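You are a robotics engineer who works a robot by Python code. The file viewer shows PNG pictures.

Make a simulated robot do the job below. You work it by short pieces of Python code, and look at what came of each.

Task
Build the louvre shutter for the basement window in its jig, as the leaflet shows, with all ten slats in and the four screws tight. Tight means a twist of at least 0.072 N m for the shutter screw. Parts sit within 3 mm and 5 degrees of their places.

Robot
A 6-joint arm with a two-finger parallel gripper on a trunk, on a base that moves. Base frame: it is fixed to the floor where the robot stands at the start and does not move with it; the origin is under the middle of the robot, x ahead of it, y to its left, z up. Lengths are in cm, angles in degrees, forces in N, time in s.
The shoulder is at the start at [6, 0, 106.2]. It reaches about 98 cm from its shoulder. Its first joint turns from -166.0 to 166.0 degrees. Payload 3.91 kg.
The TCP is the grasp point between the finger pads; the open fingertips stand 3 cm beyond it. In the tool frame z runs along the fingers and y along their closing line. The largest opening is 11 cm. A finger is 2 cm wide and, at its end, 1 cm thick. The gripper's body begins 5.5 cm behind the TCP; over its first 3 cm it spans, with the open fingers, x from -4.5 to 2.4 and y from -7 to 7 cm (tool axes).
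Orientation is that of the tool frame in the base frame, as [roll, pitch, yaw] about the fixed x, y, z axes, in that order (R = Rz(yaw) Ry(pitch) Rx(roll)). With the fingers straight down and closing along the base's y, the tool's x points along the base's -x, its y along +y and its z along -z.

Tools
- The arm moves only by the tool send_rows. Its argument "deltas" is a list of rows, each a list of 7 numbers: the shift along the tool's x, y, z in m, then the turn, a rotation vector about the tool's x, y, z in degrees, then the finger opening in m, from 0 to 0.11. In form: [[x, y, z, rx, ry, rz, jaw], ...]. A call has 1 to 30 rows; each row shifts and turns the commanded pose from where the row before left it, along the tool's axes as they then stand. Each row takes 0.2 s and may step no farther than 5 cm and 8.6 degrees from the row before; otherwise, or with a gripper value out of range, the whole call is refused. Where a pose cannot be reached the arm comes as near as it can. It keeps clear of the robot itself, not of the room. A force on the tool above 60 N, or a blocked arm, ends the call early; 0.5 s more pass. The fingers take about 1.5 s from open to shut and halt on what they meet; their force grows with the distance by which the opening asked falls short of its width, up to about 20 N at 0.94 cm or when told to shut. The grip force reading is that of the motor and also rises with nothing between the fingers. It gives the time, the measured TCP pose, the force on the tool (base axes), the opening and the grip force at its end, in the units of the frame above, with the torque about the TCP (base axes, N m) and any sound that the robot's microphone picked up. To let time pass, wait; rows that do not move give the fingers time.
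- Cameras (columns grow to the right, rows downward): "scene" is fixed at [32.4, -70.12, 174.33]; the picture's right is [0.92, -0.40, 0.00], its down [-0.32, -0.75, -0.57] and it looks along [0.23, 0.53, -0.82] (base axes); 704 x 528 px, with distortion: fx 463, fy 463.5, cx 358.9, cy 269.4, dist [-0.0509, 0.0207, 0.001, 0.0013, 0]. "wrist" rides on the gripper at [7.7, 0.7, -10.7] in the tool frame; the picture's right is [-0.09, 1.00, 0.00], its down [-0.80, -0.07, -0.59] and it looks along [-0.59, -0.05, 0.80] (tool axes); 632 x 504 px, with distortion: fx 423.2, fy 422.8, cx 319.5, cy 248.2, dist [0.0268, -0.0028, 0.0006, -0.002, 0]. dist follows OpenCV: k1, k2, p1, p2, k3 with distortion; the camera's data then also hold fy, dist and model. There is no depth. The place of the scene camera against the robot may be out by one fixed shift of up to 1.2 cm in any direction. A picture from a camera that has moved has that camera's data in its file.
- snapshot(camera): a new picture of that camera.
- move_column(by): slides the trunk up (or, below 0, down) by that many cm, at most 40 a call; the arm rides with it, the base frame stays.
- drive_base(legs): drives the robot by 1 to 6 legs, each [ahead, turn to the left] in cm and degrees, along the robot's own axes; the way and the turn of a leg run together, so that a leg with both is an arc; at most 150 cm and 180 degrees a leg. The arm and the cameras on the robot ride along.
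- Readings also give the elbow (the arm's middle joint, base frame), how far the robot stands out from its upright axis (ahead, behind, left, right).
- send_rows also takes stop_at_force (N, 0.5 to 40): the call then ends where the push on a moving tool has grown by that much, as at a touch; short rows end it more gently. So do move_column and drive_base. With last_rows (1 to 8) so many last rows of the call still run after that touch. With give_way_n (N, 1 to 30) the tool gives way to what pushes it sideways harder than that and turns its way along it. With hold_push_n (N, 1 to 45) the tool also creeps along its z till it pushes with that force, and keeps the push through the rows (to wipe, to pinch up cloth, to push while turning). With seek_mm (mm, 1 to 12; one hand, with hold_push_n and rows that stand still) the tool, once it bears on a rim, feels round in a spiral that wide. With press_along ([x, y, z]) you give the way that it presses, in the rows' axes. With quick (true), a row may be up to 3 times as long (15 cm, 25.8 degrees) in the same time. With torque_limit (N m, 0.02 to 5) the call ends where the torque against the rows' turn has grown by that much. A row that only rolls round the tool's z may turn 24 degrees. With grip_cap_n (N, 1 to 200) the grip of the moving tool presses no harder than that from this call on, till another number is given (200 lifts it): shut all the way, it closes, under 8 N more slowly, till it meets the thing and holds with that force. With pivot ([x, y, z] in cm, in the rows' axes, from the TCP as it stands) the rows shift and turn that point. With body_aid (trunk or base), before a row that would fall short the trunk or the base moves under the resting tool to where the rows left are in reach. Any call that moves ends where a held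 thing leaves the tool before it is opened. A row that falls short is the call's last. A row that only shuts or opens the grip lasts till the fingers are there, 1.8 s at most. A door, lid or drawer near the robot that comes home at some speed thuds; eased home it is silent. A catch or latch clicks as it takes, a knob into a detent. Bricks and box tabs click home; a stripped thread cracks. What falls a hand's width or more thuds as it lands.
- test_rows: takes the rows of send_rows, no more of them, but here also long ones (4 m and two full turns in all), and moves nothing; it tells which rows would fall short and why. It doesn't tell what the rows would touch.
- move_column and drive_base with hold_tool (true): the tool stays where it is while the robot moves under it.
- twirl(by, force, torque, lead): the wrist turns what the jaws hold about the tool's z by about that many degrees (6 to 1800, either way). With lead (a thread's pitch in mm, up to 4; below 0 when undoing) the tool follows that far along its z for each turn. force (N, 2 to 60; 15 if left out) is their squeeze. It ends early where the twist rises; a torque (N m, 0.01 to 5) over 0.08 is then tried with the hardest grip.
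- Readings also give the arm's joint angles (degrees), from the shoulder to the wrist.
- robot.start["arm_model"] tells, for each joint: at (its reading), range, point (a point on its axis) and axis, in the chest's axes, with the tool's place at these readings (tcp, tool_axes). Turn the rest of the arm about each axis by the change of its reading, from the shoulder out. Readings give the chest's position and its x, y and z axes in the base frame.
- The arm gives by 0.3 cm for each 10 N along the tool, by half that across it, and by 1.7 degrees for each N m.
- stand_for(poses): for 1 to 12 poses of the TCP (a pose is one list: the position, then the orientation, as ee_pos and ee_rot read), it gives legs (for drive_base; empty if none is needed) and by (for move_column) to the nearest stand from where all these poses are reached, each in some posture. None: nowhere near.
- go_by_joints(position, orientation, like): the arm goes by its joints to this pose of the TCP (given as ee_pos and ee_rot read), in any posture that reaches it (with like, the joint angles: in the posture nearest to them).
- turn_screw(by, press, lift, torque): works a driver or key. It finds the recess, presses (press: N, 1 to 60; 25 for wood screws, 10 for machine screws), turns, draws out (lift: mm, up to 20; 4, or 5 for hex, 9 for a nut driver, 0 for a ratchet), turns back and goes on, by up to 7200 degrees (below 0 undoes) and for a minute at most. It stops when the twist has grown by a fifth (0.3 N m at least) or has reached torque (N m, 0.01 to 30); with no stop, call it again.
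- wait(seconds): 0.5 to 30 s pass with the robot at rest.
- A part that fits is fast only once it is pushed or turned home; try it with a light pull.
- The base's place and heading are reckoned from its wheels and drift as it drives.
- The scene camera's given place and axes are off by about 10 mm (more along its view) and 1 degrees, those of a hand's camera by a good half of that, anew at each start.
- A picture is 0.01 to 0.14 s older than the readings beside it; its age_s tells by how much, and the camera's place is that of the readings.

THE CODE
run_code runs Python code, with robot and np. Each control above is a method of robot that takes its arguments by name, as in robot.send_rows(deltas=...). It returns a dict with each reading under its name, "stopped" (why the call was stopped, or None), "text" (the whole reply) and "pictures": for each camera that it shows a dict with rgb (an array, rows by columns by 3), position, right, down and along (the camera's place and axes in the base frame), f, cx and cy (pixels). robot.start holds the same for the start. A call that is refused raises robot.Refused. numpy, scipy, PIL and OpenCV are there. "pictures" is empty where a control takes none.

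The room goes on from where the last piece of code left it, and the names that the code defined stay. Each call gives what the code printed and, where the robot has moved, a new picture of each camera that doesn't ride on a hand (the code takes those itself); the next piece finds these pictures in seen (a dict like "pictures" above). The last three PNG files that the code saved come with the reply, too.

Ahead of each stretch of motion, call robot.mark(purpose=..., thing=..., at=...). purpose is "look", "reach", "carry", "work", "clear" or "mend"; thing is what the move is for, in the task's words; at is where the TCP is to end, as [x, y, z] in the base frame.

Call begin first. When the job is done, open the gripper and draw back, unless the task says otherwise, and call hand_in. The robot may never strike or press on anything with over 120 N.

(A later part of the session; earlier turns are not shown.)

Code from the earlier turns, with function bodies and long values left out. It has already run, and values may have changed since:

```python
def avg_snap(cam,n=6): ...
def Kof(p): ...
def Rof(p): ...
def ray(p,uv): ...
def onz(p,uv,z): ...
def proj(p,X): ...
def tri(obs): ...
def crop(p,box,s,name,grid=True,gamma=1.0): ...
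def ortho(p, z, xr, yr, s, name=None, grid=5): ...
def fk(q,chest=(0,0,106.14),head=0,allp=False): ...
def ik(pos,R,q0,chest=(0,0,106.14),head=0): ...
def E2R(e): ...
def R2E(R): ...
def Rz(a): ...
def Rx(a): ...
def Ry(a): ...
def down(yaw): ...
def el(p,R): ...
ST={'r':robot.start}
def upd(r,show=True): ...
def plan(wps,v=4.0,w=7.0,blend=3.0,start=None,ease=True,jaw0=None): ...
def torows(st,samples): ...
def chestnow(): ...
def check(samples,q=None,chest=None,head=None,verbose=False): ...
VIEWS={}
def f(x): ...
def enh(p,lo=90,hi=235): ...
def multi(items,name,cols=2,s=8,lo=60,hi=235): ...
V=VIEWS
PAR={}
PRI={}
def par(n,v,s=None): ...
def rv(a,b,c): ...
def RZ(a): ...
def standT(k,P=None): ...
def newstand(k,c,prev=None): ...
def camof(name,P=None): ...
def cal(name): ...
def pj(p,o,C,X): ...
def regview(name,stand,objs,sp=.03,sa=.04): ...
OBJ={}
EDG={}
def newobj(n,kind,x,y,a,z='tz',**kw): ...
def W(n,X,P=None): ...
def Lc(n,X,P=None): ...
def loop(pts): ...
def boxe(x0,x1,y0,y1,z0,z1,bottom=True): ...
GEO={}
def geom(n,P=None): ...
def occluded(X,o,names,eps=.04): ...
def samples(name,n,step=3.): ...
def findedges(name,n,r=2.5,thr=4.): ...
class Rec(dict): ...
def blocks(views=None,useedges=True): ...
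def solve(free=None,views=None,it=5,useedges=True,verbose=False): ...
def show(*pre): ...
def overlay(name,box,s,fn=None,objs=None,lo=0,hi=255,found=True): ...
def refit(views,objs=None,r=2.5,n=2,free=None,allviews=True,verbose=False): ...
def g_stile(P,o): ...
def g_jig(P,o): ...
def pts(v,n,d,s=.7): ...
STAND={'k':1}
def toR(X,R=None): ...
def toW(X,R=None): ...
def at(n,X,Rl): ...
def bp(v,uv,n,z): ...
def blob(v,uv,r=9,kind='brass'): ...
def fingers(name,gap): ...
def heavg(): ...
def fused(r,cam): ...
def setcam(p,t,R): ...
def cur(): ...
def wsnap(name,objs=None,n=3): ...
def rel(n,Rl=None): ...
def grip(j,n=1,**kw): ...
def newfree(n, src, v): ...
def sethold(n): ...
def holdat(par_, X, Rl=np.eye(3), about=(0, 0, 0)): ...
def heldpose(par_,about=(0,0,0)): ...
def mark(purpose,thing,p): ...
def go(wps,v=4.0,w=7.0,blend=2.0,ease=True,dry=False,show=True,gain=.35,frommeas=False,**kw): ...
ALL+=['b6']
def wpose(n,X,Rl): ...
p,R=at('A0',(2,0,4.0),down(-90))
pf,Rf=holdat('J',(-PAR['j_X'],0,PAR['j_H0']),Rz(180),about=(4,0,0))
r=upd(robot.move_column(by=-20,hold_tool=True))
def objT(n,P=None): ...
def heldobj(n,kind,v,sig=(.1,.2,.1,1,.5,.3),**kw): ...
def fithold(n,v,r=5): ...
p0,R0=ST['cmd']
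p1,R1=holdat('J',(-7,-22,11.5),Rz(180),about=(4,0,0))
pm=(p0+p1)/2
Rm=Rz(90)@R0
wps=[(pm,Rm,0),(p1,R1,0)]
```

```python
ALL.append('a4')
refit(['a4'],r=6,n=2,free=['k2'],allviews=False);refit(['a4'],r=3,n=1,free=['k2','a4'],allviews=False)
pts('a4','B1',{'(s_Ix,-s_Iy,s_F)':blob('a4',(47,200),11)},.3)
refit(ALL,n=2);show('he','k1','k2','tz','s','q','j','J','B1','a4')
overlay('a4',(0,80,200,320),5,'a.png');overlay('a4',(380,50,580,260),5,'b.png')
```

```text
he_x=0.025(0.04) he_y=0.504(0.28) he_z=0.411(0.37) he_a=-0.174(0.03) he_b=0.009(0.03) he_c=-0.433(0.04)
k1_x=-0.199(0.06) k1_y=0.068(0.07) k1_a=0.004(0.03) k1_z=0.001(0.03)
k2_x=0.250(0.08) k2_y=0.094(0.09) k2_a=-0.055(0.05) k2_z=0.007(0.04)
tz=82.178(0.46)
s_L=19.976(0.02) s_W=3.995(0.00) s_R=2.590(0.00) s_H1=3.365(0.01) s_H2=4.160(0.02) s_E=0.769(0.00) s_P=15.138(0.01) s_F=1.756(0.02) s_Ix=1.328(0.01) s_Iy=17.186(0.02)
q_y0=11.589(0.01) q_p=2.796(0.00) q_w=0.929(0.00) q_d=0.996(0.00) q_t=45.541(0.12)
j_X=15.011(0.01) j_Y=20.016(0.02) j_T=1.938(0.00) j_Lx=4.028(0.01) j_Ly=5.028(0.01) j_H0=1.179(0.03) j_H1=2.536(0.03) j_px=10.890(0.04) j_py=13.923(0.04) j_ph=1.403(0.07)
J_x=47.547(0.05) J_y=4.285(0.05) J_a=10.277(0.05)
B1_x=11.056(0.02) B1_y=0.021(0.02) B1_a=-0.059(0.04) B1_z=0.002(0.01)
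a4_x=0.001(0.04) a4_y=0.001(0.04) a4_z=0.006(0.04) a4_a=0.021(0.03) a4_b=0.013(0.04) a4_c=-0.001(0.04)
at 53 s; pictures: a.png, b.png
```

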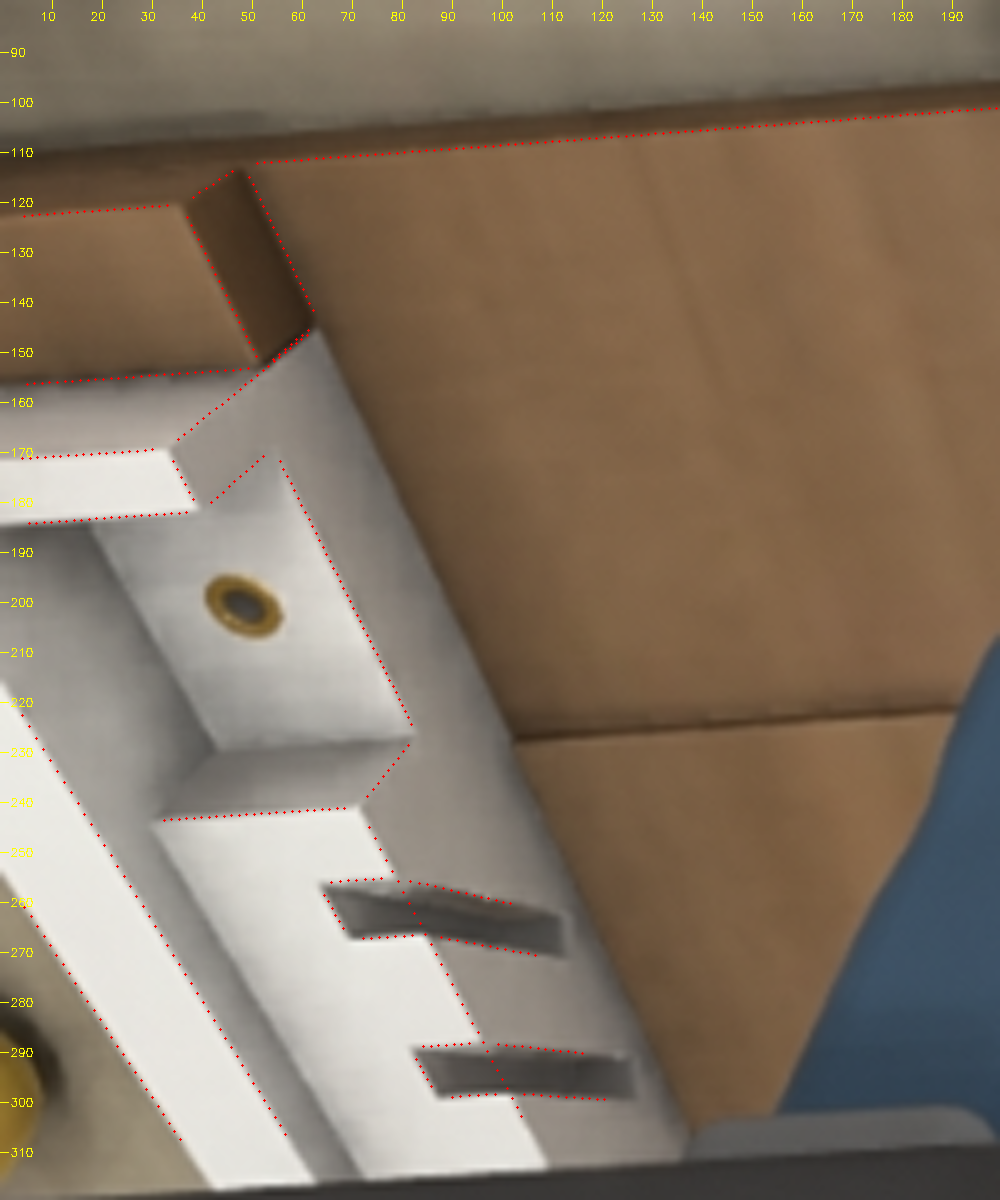

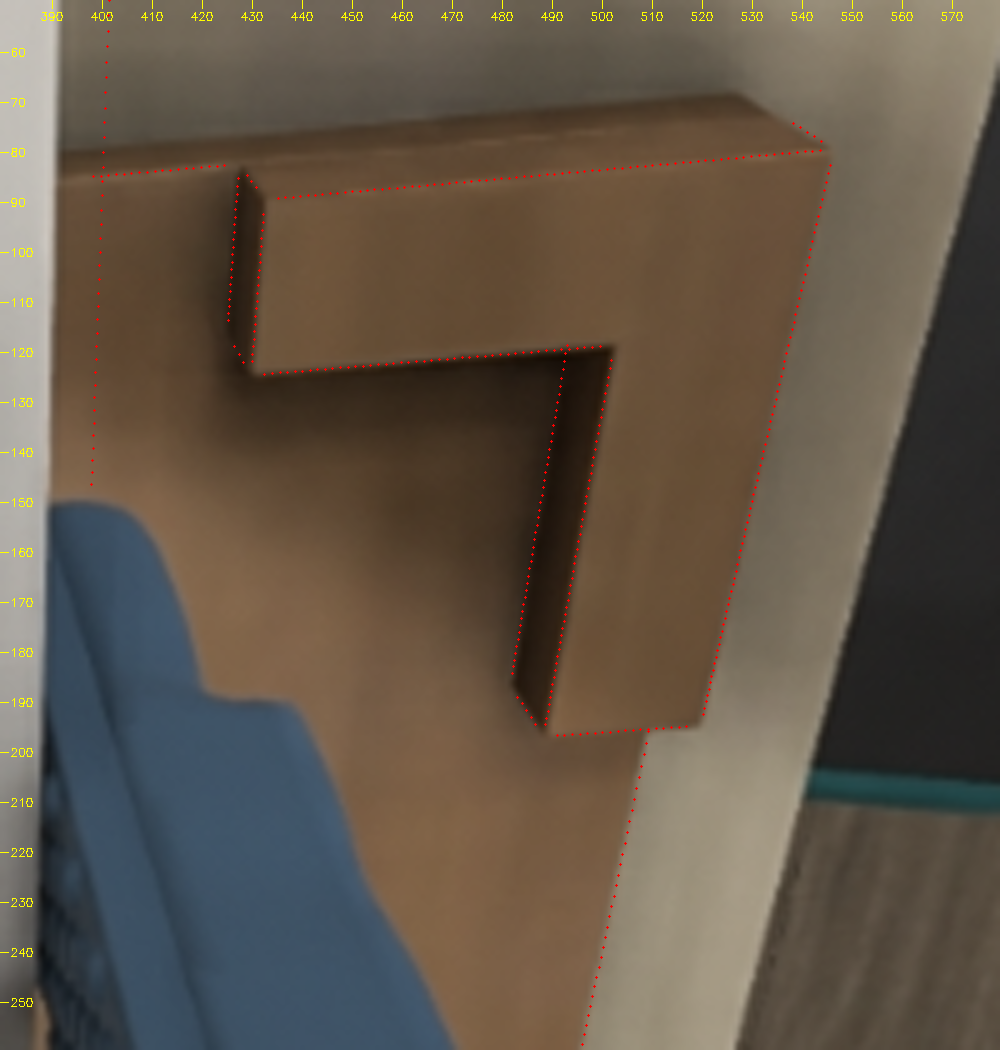

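```python
H0=PAR['j_H0'];JX=15.04;JY=20.04;ab=(4,20,0);Z=Rz(180)
w2=holdat('J',(-JX+.35,-JY+.4,H0+4),Rx(2.2)@Z,about=ab);w3=holdat('J',(-JX+.35,-JY+.4,H0+1.9),Rx(2.2)@Z,about=ab)
wps=[(*w2,0,3.5),(*w3,0,1.5)]
go(wps,dry=True);go(wps)
def hp(*abs_):
    for a in abs_: print('  held',a,heldpose('J',a)[0])
hp(ab,(4,-20,0))
```

```text
rows 11 ik worst 0.00 qmin [  -3.    0.    0.  108.   -0.   42. -122.] qmax [  22.   14.    0.  137.    3.   59. -100.] maxstep [4. 3. 0. 5. 0. 2. 4.]
every row is in reach
t 55.5 pos [34.648  2.024 89.852] err [-0.168 -0.012 -0.05 ] [-0.005 -0.024 -0.03 ] F [0.3, -0.2, -2.0] T [-0.01, -0.03, 0.0] gap 3.98 19.1 
  held (4, 20, 0) [-14.866 -19.621   3.031]
  held (4, -20, 0) [-14.846  20.35    4.56 ]
at 56 s; pictures: scene
```

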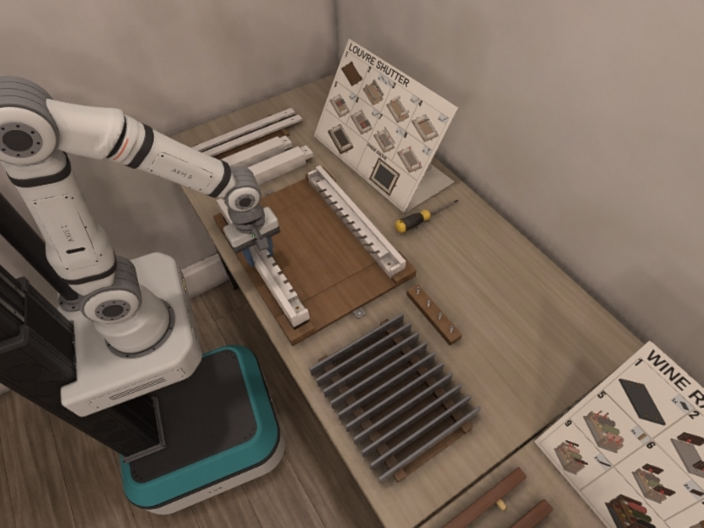

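```python
xx=-JX+.4
wps=[(*holdat('J',(xx,-JY+.35,H0+.8),Rx(2.2)@Z,about=ab),0,.6),(*holdat('J',(xx,-JY-.0,H0+.8),Rx(2.2)@Z,about=ab),0,.2),(*holdat('J',(xx,-JY-.0,H0+.75),Z,about=ab),0,.3)]
go(wps,w=.8,blend=1,stop_at_force=10);hp(ab,(4,-20,0))
```

```text
t 57.6 pos [34.937  1.866 87.976] err [ 0.029  0.053 -0.016] [ 0.235  0.    -0.004] F [0.8, 1.0, -2.1] T [0.0, -0.02, 0.01] gap 3.98 20.2 
  held (4, 20, 0) [-14.6   -19.977   1.831]
  held (4, -20, 0) [-14.598  20.023   1.993]
at 58 s; pictures: scene
```

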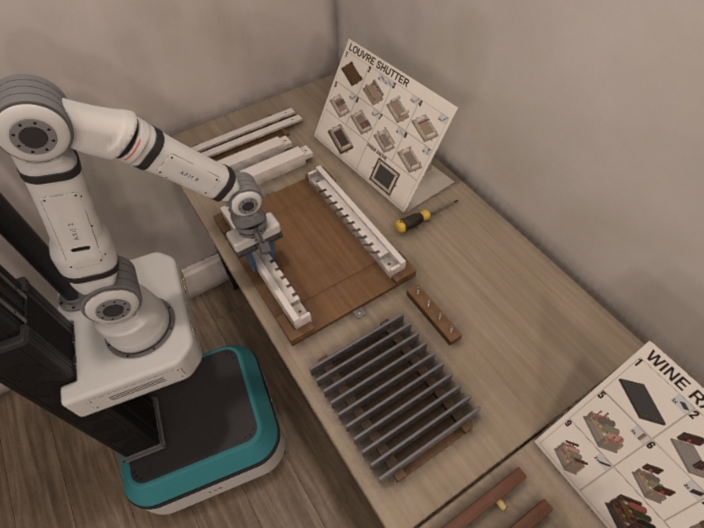

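```python
wps=[(*holdat('J',(-JX-.12,0.01,H0+.62),Z,about=(4,0,0)),0,.2),(*holdat('J',(-JX-.1,0.01,H0-.4),Z,about=(4,0,0)),0,.2)]
go(wps,blend=1,stop_at_force=11);hp(ab,(4,-20,0))
```

```text
t 60.2 pos [34.577  1.791 87.204] err [0.17  0.019 0.362] [ 0.339 -0.617 -0.111] F [3.9, 2.4, -1.6] T [0.23, -0.03, 0.1] gap 3.98 19.8 STOP stopped in row 9: the force on the tool changed by as much a
  held (4, 20, 0) [-14.962 -19.982   1.04 ]
  held (4, -20, 0) [-14.885  20.017   1.196]
at 60 s; pictures: scene
```

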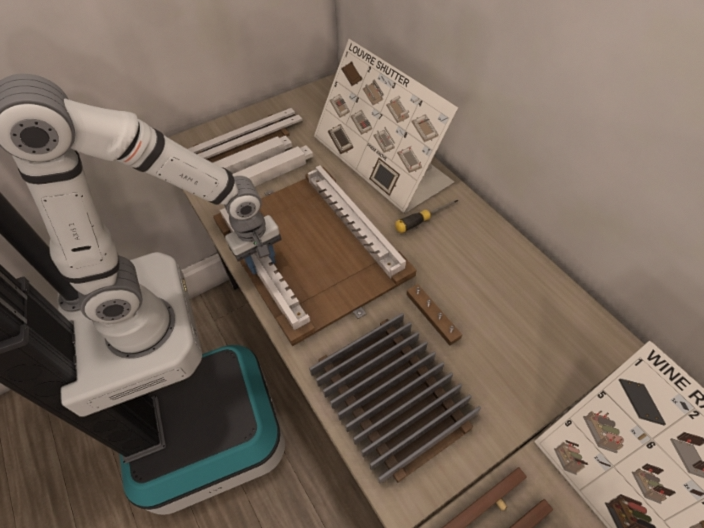

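```python
c=cal('S1');tz=PAR['tz']
print('rail1 holes',Lc('J',onz(c,[(228,183),(305.3,150)],tz+3.3)),'rail2',Lc('J',onz(c,[(208,171.7),(284.7,140)],tz+3.3)))
print('cover holes',Lc('J',onz(c,[(189.5,160),(292,119),(184.3,152.3),(285,112)],tz+3.3)))
p0,R0=cur()
p1,R1=at('J',(-6,17,24),down(90))
mark('clear','near stile',p1)
grip(6.2)
go([(p0+[0,0,6],ST['cmd'][1],6.2,3),(p1,R1,7)])
newobj('A1','stile',-11.05,0,180,z='j_H0',m=-1,parent='J')
wsnap('a5',['J','B1','A1']);overlay('a5',(0,0,632,330),2,'a.png')
```

```text
rail1 holes [[-8.71  30.172  3.3  ]
 [15.789 29.973  3.3  ]] rail2 [[-11.622  37.767   3.3  ]
 [ 12.911  37.523   3.3  ]]
cover holes [[-14.255  45.668   3.3  ]
 [ 19.541  45.313   3.3  ]
 [-14.323  49.868   3.3  ]
 [ 19.414  49.815   3.3  ]]
pos [34.6, 1.73, 87.25] rot [-179.7, -0.1, -79.5] F [0.4, -0.2, 0.3] T [0.03, 0.01, 0.01] gap 6.2 gf 0.0 stop None
   > mean force: [0.12, 0.24, -0.83]
   > joints allow a turn about the tool's z of: [270.0, -70.0]
t 63.8 pos [ 38.091  19.876 106.193] err [-0.25  -0.012  0.022] [-0.086  0.236  0.241] F [0.4, 0.6, 0.3] T [-0.01, 0.03, 0.04] gap 6.86 0.1
at 64 s; pictures: scene, a.png
```

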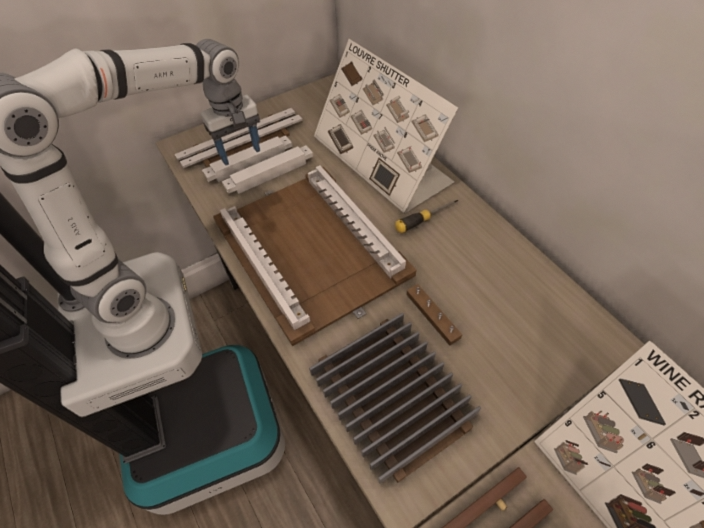

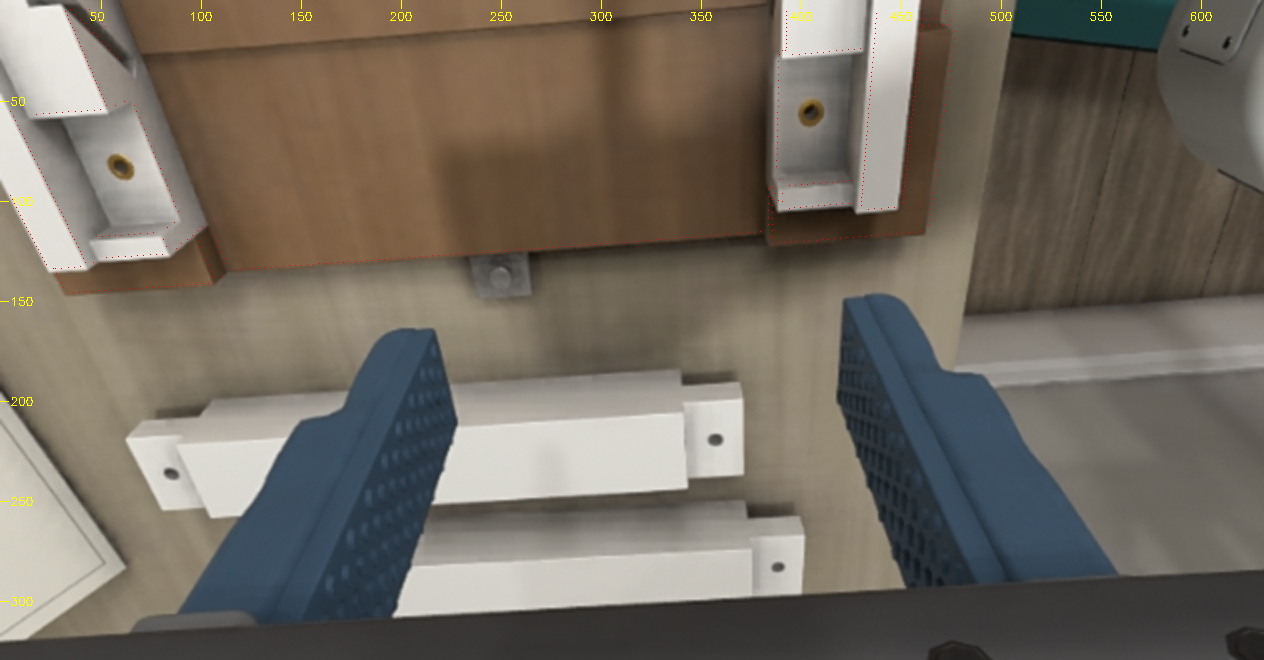

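```python
ALL.append('a5')
par('A1_z',0,.3);OBJ['A1']['z']=lambda P:P['j_H0']+P['A1_z']
pts('a5','B1',{'(s_Ix,s_Iy,s_F)':blob('a5',(59,83),10)},.3);pts('a5','A1',{'(s_Ix,-s_Iy,s_F)':blob('a5',(405,56),10)},.3)
refit(['a5'],r=4,n=2,free=['a5','A1'],allviews=False);refit(ALL,n=1);show('he','k2','J','B1','A1','a5')
multi([(V['a5'],(55,190,155,270)),(V['a5'],(310,175,410,310))],'a.png',s=8,lo=80,hi=240)
```

```text
he_x=0.012(0.04) he_y=0.521(0.28) he_z=0.387(0.37) he_a=-0.153(0.03) he_b=0.011(0.03) he_c=-0.401(0.04)
k2_x=0.211(0.07) k2_y=0.033(0.09) k2_a=-0.038(0.04) k2_z=0.011(0.03)
J_x=47.552(0.05) J_y=4.292(0.05) J_a=10.239(0.05)
B1_x=11.032(0.01) B1_y=0.027(0.01) B1_a=0.020(0.02) B1_z=0.002(0.01)
A1_x=-11.019(0.04) A1_y=-0.047(0.02) A1_a=179.969(0.11) A1_z=0.048(0.05)
a5_x=-0.014(0.04) a5_y=-0.052(0.04) a5_z=0.020(0.03) a5_a=-0.032(0.04) a5_b=0.031(0.03) a5_c=0.008(0.03)
at 64 s; pictures: a.png
```

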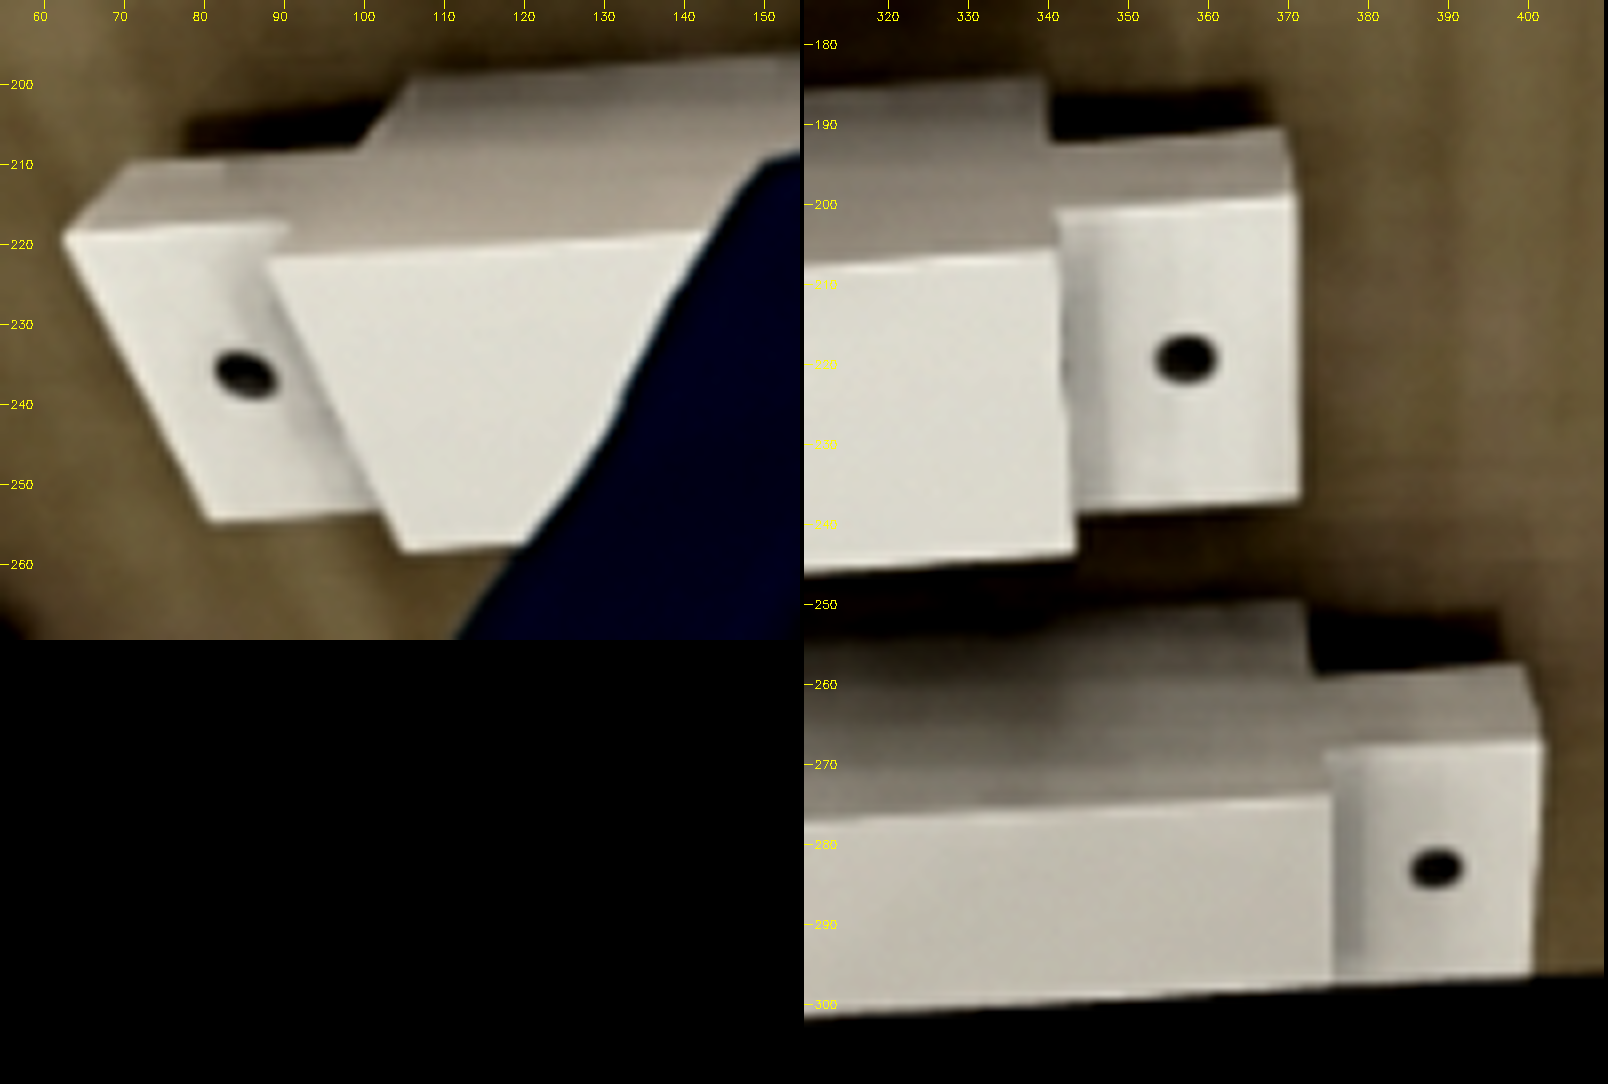

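```python
for n,v in dict(B=10.95,L=13.55,W=2.,H=4.2,T0=1.8,T1=3.4,I=12.3).items(): par('r_'+n,v,.5)
def g_rail(P,o):
    B,L,Wd,H,T0,T1=[P['r_'+k] for k in ('B','L','W','H','T0','T1')]
    E=loop([(-B,-Wd,H),(B,-Wd,H),(B,Wd,H),(-B,Wd,H)]);Bx=[(-B,B,-Wd,Wd,0,H),(-L,L,-Wd,Wd,T0,T1)]
    for s in(-1,1):
        E+=[((s*L,-Wd,T1),(s*L,Wd,T1)),((s*L,-Wd,T0),(s*L,Wd,T0))]
        for t in(-1,1):
            E+=[((s*B,t*Wd,T1),(s*L,t*Wd,T1)),((s*B,t*Wd,T0),(s*L,t*Wd,T0)),((s*L,t*Wd,T0),(s*L,t*Wd,T1)),((s*B,t*Wd,0),(s*B,t*Wd,T0)),((s*B,t*Wd,T1),(s*B,t*Wd,H))]
    return E,Bx
GEO['rail']=g_rail
newobj('R1','rail',3.5,30,0,z=lambda P:0.,parent='J');newobj('R2','rail',.6,37.6,0,z=lambda P:0.,parent='J')
pts('a5','R1',{'(r_L,-r_W,r_T1)':(62.3,219),'(r_L,r_W,r_T1)':(80.7,254.7),'(r_L,-r_W,r_T0)':(70.5,209.7),'(r_B,-r_W,0)':(106,198.7),'(r_B,-r_W,r_T0)':(99.5,207.8),'(r_B,-r_W,r_H)':(87.5,221.7),'(r_B,r_W,r_H)':(104.7,258.5),
'(-r_B,-r_W,0)':(339.7,183.7),'(-r_B,-r_W,r_T0)':(340.5,192),'(-r_L,-r_W,r_T0)':(369.7,190.3),'(-r_L,-r_W,r_T1)':(371.2,198.7),'(-r_L,r_W,r_T1)':(371.5,236.7),'(-r_B,-r_W,r_H)':(341,205.5),'(-r_B,r_W,r_H)':(343.5,243.7)})
pts('a5','R1',{'(r_I,0,r_T1)':(85.2,236.4),'(-r_I,0,r_T1)':(357.3,219.3)},.3)
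pts('a5','R2',{'(-r_B,-r_W,0)':(372,249.5),'(-r_L,-r_W,r_T0)':(399.7,257.3),'(-r_L,-r_W,r_T1)':(402,267),'(-r_B,-r_W,r_H)':(375.5,273.7),'(-r_I,0,r_T1)':(388.5,283)})
pts('S1','R1',{'(-r_I,0,r_T1)':(228,183),'(r_I,0,r_T1)':(305.3,150)},.5);pts('S1','R2',{'(-r_I,0,r_T1)':(208,171.7),'(r_I,0,r_T1)':(284.7,140)},.5)
solve(free=['r','R1','R2'],it=5);V['a5']['objs']+=['R1','R2'];refit(['a5'],n=2);show('r','R1','R2','a5')
p,R=at('R1',(0,0,4.2),down(0));mark('reach','first rail',p)
go([(*at('R1',(0,0,18),down(0)),5.6)])
wsnap('r1',['J','B1','A1','R1','R2']);overlay('r1',(0,0,632,330),2,'a.png')
```

```text
r_B=10.915(0.02) r_L=13.530(0.03) r_W=2.003(0.01) r_H=3.931(0.06) r_T0=1.622(0.06) r_T1=3.110(0.06) r_I=12.292(0.03)
R1_x=3.607(0.02) R1_y=30.320(0.05) R1_a=-0.029(0.04)
R2_x=0.694(0.02) R2_y=37.971(0.07) R2_a=-0.450(0.12)
a5_x=-0.016(0.04) a5_y=-0.050(0.04) a5_z=0.020(0.03) a5_a=-0.039(0.04) a5_b=0.025(0.03) a5_c=0.007(0.03)
t 67.2 pos [ 45.365  34.857 100.019] err [-0.117  0.089 -0.162] [-0.342  0.343  0.086] F [-0.4, -0.1, -0.7] T [-0.01, 0.01, 0.01] gap 5.68 0.1
at 67 s; pictures: scene, a.png
```

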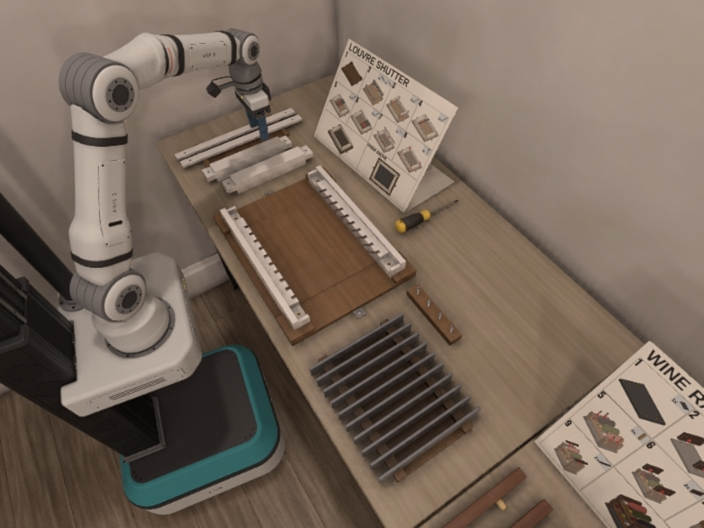

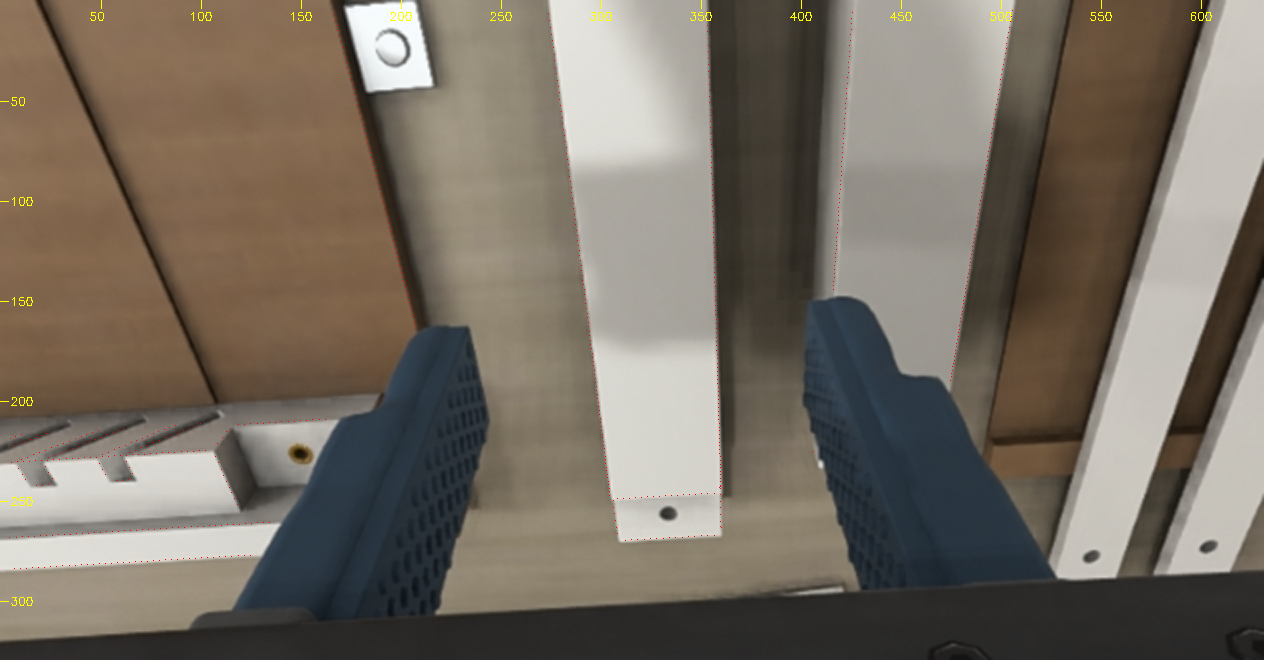

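```python
ALL.append('r1')
pts('r1','R1',{'(r_I,0,r_T1)':blob('r1',(334,256),7,'dark')},.3);pts('r1','B1',{'(s_Ix,s_Iy,s_F)':blob('r1',(150,226),9)},.3)
PRI['A1_z']=(0,.01)
refit(['r1'],r=4,n=2,free=['r1','R2'],allviews=False);refit(['r1','a5'],n=2);show('he','k2','tz','s','r','R1','R2','r1','A1','B1')
p,R=at('R1',(0,0,4.3),down(0))
go([(p,R,5.6,3)]);print(rel('R1',down(0)))
wsnap('r2',['J','R1','R2']);overlay('r2',(0,0,632,330),2,'a.png')
```

```text
he_x=-0.009(0.03) he_y=0.514(0.28) he_z=0.388(0.37) he_a=-0.141(0.02) he_b=0.005(0.03) he_c=-0.392(0.04)
k2_x=0.169(0.06) k2_y=0.020(0.07) k2_a=-0.038(0.04) k2_z=0.012(0.03)
tz=82.170(0.46)
s_L=19.991(0.01) s_W=4.000(0.00) s_R=2.593(0.00) s_H1=3.369(0.01) s_H2=4.165(0.01) s_E=0.771(0.00) s_P=15.151(0.01) s_F=1.759(0.01) s_Ix=1.332(0.01) s_Iy=17.201(0.01)
r_B=10.917(0.01) r_L=13.534(0.01) r_W=2.002(0.00) r_H=3.920(0.03) r_T0=1.615(0.03) r_T1=3.105(0.03) r_I=12.292(0.02)
R1_x=3.609(0.01) R1_y=30.327(0.02) R1_a=-0.031(0.03)
R2_x=0.695(0.02) R2_y=37.991(0.03) R2_a=-0.376(0.06)
r1_x=-0.016(0.04) r1_y=-0.009(0.04) r1_z=0.007(0.03) r1_a=0.002(0.03) r1_b=0.017(0.04) r1_c=-0.010(0.03)
A1_x=-11.028(0.03) A1_y=-0.035(0.01) A1_a=179.969(0.11) A1_z=0.002(0.01)
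B1_x=11.032(0.01) B1_y=0.026(0.01) B1_a=0.022(0.02) B1_z=-0.000(0.01)
t 68.9 pos [45.239 34.799 86.293] err [-0.282  0.027 -0.165] [0.066 0.233 0.219] F [0.7, 0.3, 0.3] T [-0.01, -0.02, -0.01] gap 5.68 0.0 
(array([-0.273,  0.076,  4.135]), array([0.106, 0.218, 0.219]))
at 69 s; pictures: scene, a.png
```

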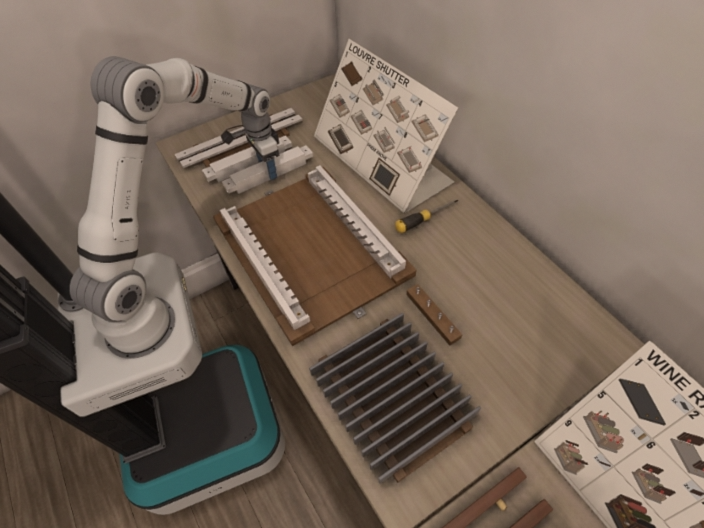

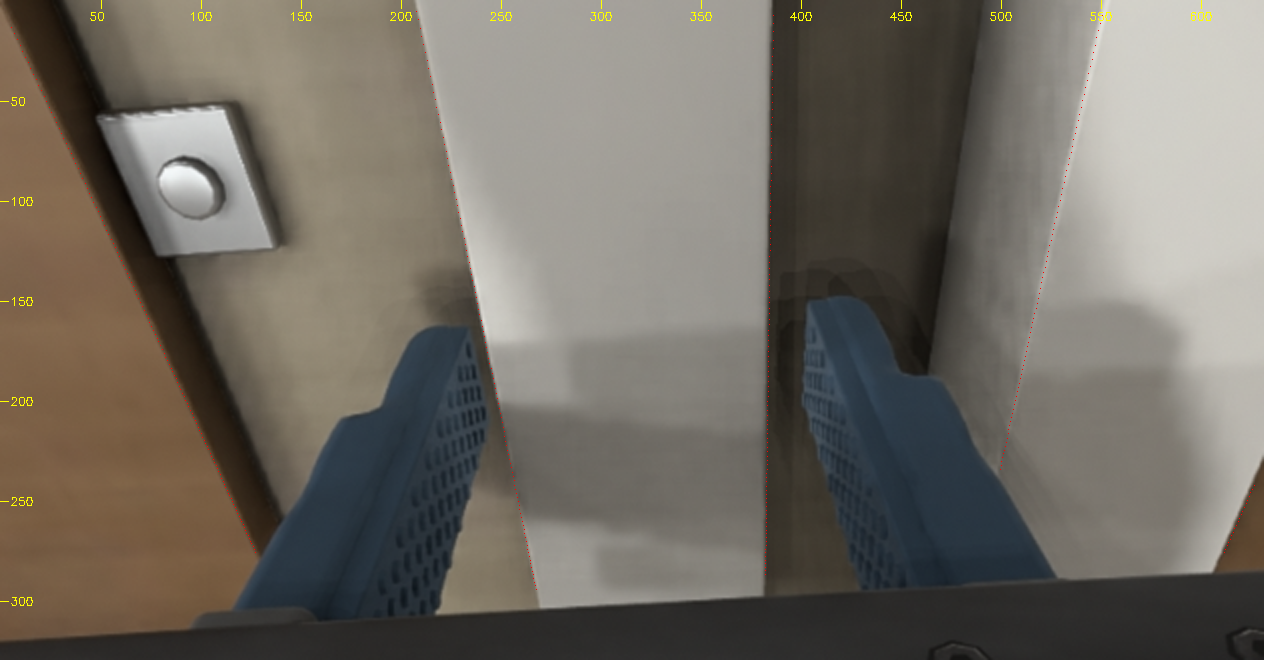

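```python
ALL.append('r2');refit(['r2'],r=4,n=2,free=['r2'],allviews=False);refit(['r2'],n=1);show('r2','R1','R2')
t_before=rel('R1',down(0))
grip(0)
wsnap('r3',['J','R2']);sethold('R1');heldobj('R1h','rail','r3',sig=(.01,.3,.02,.05,.05,.5))
refit(['r3'],objs=['J','R2'],n=2,free=['r3'],allviews=False);fithold('R1h','r3',6);sethold('R1h');print(t_before,rel('R1h',down(0)))
ST['hold'][0][0]=(ST['hold'][0][0]+t_before[0][0])/2
H0=PAR['j_H0'];H1=PAR['s_H1'];YP=(PAR['s_P']+PAR['s_L']-PAR['s_E'])/2;XS=11.03;print(YP)
ZR=H0+PAR['s_F']-PAR['r_T0']
mark('carry','first rail',holdat('J',(0,YP,ZR))[0])
Rt=Ry(3)@Rx(-6);ab=(PAR['r_B'],0,0)
p0,R0=ST['cmd']
wps=[(p0+[0,0,6.5],R0,0,3),(*holdat('J',(XS-.45,YP-.35,H0+5.5),Rt,about=ab),0,3),(*holdat('J',(XS-.45,YP-.35,H0+4.2),Rt,about=ab),0,1.5)]
go(wps);hp(ab,(-PAR['r_B'],0,0))
```

```text
r2_x=-0.003(0.04) r2_y=0.008(0.03) r2_z=0.041(0.02) r2_a=-0.019(0.03) r2_b=-0.008(0.04) r2_c=-0.000(0.03)
R1_x=3.609(0.01) R1_y=30.325(0.02) R1_a=-0.030(0.03)
R2_x=0.695(0.02) R2_y=37.994(0.03) R2_a=-0.365(0.05)
pos [45.29, 34.79, 86.39] rot [-179.9, 0.0, -169.6] F [0.2, -0.3, 0.4] T [0.01, 0.1, -0.01] gap 4.0 gf 19.7 stop None
   > mean force: [-0.05, -0.08, 0.25]
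   > joints allow a turn about the tool's z of: [140.0, -200.0]
R1h_x=0.000(0.01) R1h_y=0.065(0.00) R1h_z=-0.005(0.01) R1h_rx=0.000(0.05) R1h_ry=-0.006(0.05) R1h_a=0.026(0.05)
(array([-0.267,  0.081,  4.15 ]), array([0.106, 0.218, 0.214])) (array([-0.217, -0.032,  4.255]), array([-0.049, -0.06 ,  0.115]))
17.187355871650063
t 72.3 pos [43.911 21.271 92.321] err [-0.048  0.074 -0.017] [-0.05   0.034  0.033] F [0.0, 0.1, -1.9] T [0.01, 0.01, -0.04] gap 4.0 20.1 
  held (np.float64(10.91795815777944), 0, 0) [10.542 16.922  5.358]
  held (np.float64(-10.91795815777944), 0, 0) [-11.263  16.91    6.516]
at 72 s; pictures: scene
```

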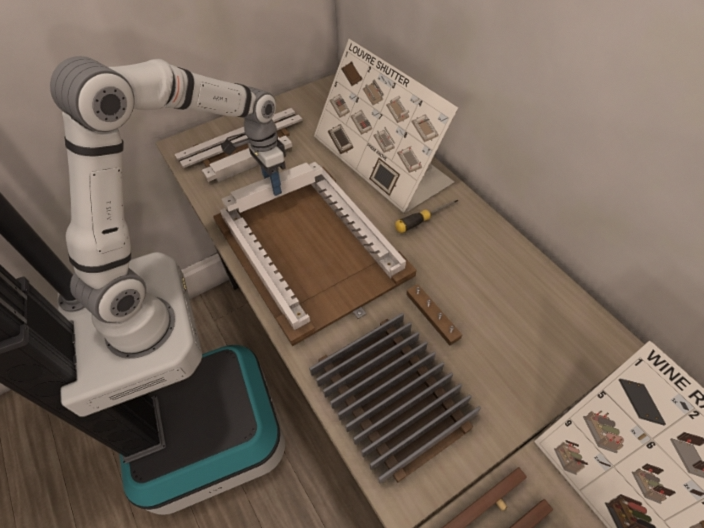

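```python
_go=go
def go(wps,hold=0,v=4.0,w=7.0,blend=2.0,ease=True,dry=False,show=True,gain=.35,frommeas=False,**kw):
    global plan
    if not hold: return _go(wps,v,w,blend,ease,dry,show,gain,frommeas,**kw)
    pl=plan
    def p2(*a,**k):
        st,s=pl(*a,**k);return st,s+[s[-1]]*hold
    plan=p2
    try: return _go(wps,v,w,blend,ease,dry,show,gain,frommeas,**kw)
    finally: plan=pl
rB=PAR['r_B'];T0=PAR['r_T0']
def rail_in1(sg):
    Rt=Ry(3)@Rx(-6*sg);Rr=Rx(-6*sg);y=sg*(YP-.35)
    zl=H0+H1-T0-.02     # body bottom when tenon's middle is at rim height
    wps=[(*holdat('J',(XS-.42,y,H0+2.6),Rt,about=ab),0,.8),(*holdat('J',(XS-.05,y,H0+2.6),Rt,about=ab),0,.25),(*holdat('J',(XS-.06,y,H0+2.5),Rr,about=ab),0,.4),(*holdat('J',(XS-.1,y,zl),Rr,about=ab),0,.35)]
    go(wps,w=1.1,blend=1,hold=1,stop_at_force=8);hp((rB,2*sg,T0),(-rB,2*sg,T0));print('rim z',H0+H1,'wall y',PAR['s_L']-PAR['s_E'])
rail_in1(1)
```

```text
t 74.8 pos [44.083 21.257 89.183] err [ 0.012  0.04  -0.115] [ 0.186 -0.104  0.001] F [0.9, 0.0, -1.5] T [0.02, 0.02, 0.0] gap 4.0 19.9 
  held (np.float64(10.91795815777944), 2, np.float64(1.6130386029666215)) [10.956 19.041  4.232]
  held (np.float64(-10.91795815777944), 2, np.float64(1.6130386029666215)) [-10.88   19.041   4.18 ]
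rim z 4.5534744030637535 wall y 19.2223150506725
at 75 s; pictures: scene
```

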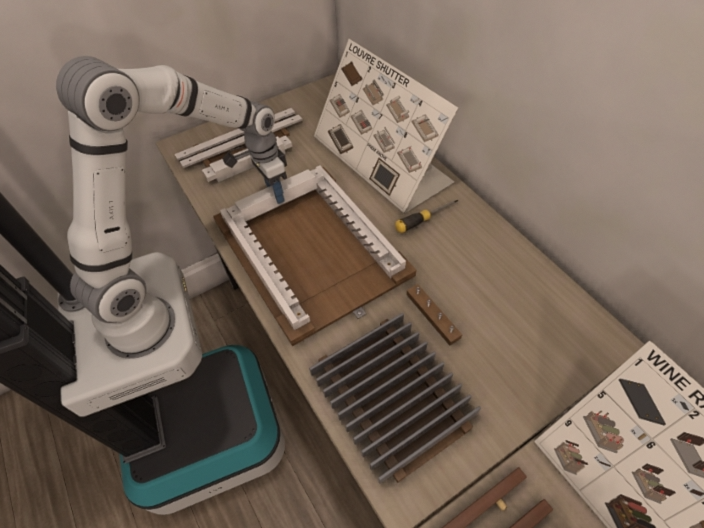

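```python
YW=PAR['s_L']-PAR['s_E']
def rail_in2(sg,dx=0.):
    Rr=Rx(-6*sg);a=(0,2*sg,T0);z=H0+H1-.3
    wps=[(*holdat('J',(dx,sg*(YW+.04),z),Rr,about=a),0,.15),(*holdat('J',(dx,sg*(YW+.05),z),np.eye(3),about=a),0),(*holdat('J',(dx,sg*(YW+.0),z-.5),np.eye(3),about=a),0,.3),(*holdat('J',(dx,sg*(YW-.03),H0+PAR['s_F']-.45),np.eye(3),about=a),0,.35)]
    go(wps,w=1.8,blend=1,stop_at_force=11);hp((rB,2*sg,T0),(-rB,2*sg,T0));print('floor z',H0+PAR['s_F'])
rail_in2(1)
```

```text
t 78.0 pos [44.187 21.086 87.689] err [ 0.112 -0.04   0.411] [-0.109 -0.049  0.018] F [0.0, -0.1, 0.6] T [0.09, -0.16, -0.08] gap 4.0 19.7 STOP stopped in row 12: the force on the tool changed by as much 
  held (np.float64(10.91795815777944), 2, np.float64(1.6130386029666215)) [11.022 19.131  2.906]
  held (np.float64(-10.91795815777944), 2, np.float64(1.6130386029666215)) [-10.814  19.124   2.895]
floor z 2.9433514792001603
at 78 s; pictures: scene
```

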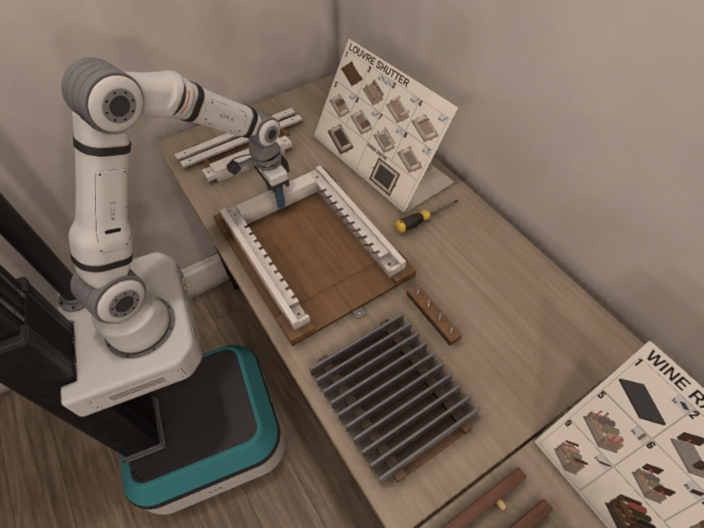

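```python
p0,R0=cur()
mark('clear','first rail',p0+[0,0,6])
grip(5.6)
p,R=at('R2',(0,0,4.3),down(0));mark('reach','second rail',p)
go([(p0+[0,0,7],ST['cmd'][1],5.6,3),(p+[0,0,8],R,5.6,3.5),(p,R,5.6,2.5)],hold=1);print(rel('R2',down(0)))
wsnap('r4',['J','R2']);overlay('r4',(0,0,632,330),2,'a.png')
```

```text
pos [44.24, 21.1, 87.73] rot [-179.8, 0.1, -169.5] F [-0.1, 0.5, -0.1] T [0.0, 0.01, 0.01] gap 5.6 gf 0.0 stop None
   > mean force: [0.41, -0.11, 0.25]
   > joints allow a turn about the tool's z of: [150.0, -190.0]
t 81.8 pos [41.265 41.904 86.568] err [-0.017  0.111  0.125] [ 0.29   0.1   -0.029] F [0.1, -0.2, 0.3] T [-0.03, -0.02, 0.03] gap 5.6 0.2 
(array([0.002, 0.112, 4.425]), array([ 0.303,  0.049, -0.029]))
at 82 s; pictures: scene, a.png
```

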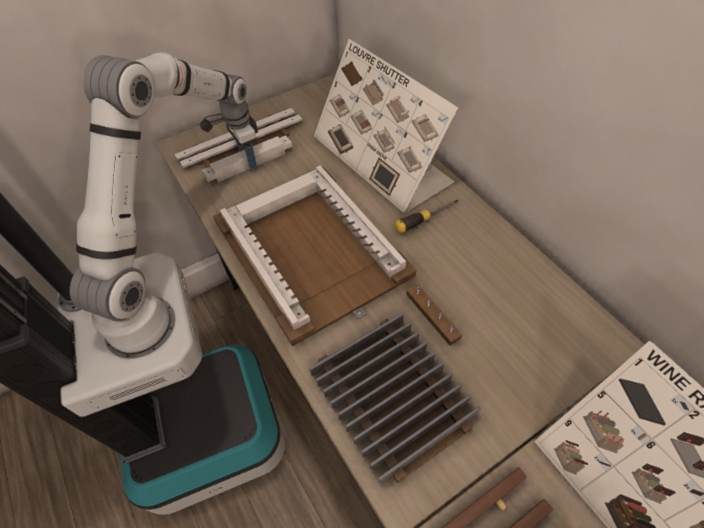

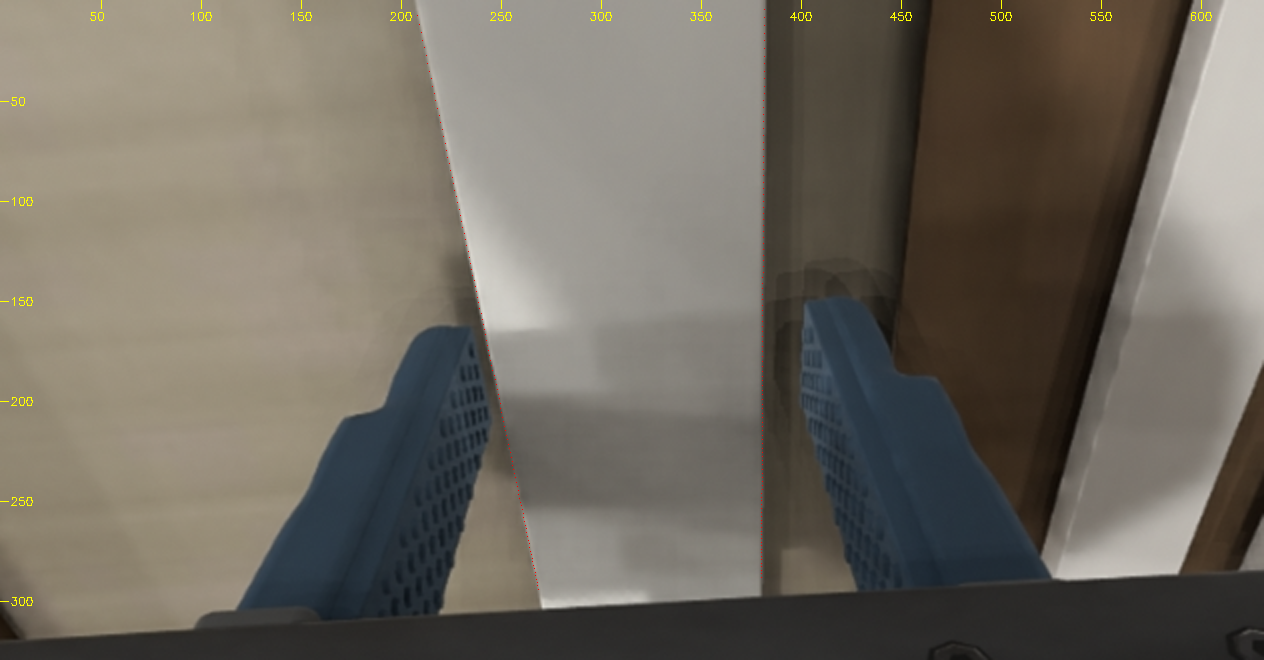

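```python
t_before=rel('R2',down(0))
grip(0)
wsnap('r5',[]);sethold('R2');heldobj('R2h','rail','r5',sig=(.01,.3,.05,.05,.05,.5))
fithold('R2h','r5',6);sethold('R2h');print(t_before,rel('R2h',down(0)))
ST['hold'][0][0]=(ST['hold'][0][0]+t_before[0][0])/2
mark('carry','second rail',holdat('J',(0,-YP,ZR))[0])
Rt=Ry(3)@Rx(6);ab=(rB,0,0)
p0,R0=ST['cmd']
wps=[(p0+[0,0,8],R0,0,3),(*holdat('J',(XS-.45,-YP+5,H0+7),Ry(3),about=ab),0,4.3),(*holdat('J',(XS-.45,-YP+.35,H0+5.5),Rt,about=ab),0,3),(*holdat('J',(XS-.45,-YP+.35,H0+4.2),Rt,about=ab),0,1.5)]
go(wps);hp(ab,(-rB,0,0))
```

```text
pos [41.29, 41.92, 86.58] rot [179.8, 0.0, -170.1] F [-0.5, 0.1, 0.0] T [0.02, -0.11, -0.04] gap 3.98 gf 20.4 stop None
   > mean force: [-0.16, -0.11, 0.6]
   > joints allow a turn about the tool's z of: [130.0, -210.0]
R2h_x=-0.000(0.01) R2h_y=0.104(0.00) R2h_z=0.025(0.01) R2h_rx=-0.000(0.05) R2h_ry=0.003(0.05) R2h_a=0.009(0.05)
(array([0.002, 0.112, 4.425]), array([ 0.303,  0.049, -0.029])) (array([0.01 , 0.011, 4.389]), array([ 0.243,  0.048, -0.032]))
t 86.9 pos [ 50.272 -12.881  92.56 ] err [-0.096 -0.141  0.103] [-0.221 -0.05   0.227] F [0.6, 0.1, -2.6] T [-0.01, -0.01, 0.01] gap 3.98 19.4 
  held (np.float64(10.91795815777944), 0, 0) [ 10.46  -16.936   5.486]
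  held (np.float64(-10.91795815777944), 0, 0) [-11.346 -17.018   6.625]
at 87 s; pictures: scene
```

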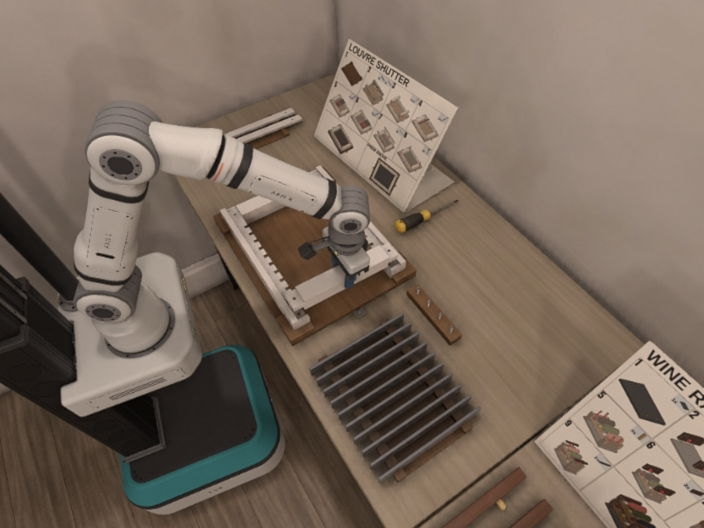

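```python
def rail_in1(sg):
    Rt=Ry(3)@Rx(-6*sg);Rr=Rx(-6*sg);y=sg*(YP-.5)
    zl=H0+H1-T0-.06
    wps=[(*holdat('J',(XS-.42,y,H0+2.6),Rt,about=ab),0,.8),(*holdat('J',(XS-.05,y,H0+2.6),Rt,about=ab),0,.25),(*holdat('J',(XS-.06,y,H0+2.5),Rr,about=ab),0,.4),(*holdat('J',(XS-.1,y,zl),Rr,about=ab),0,.35)]
    go(wps,w=1.1,blend=1,hold=1,stop_at_force=8);hp((rB,2*sg,T0),(-rB,2*sg,T0));print('rim z',H0+H1,'wall y',YW)
rail_in1(-1)
```

```text
t 89.4 pos [ 50.412 -12.54   89.444] err [-0.034  0.033  0.054] [ 0.101  0.059 -0.056] F [-0.3, 0.0, -1.5] T [0.02, -0.01, 0.04] gap 3.98 19.7 
  held (np.float64(10.91795815777944), -2, np.float64(1.6130386029666215)) [ 10.899 -18.811   4.319]
  held (np.float64(-10.91795815777944), -2, np.float64(1.6130386029666215)) [-10.937 -18.79    4.334]
rim z 4.5534744030637535 wall y 19.2223150506725
at 89 s; pictures: scene
```

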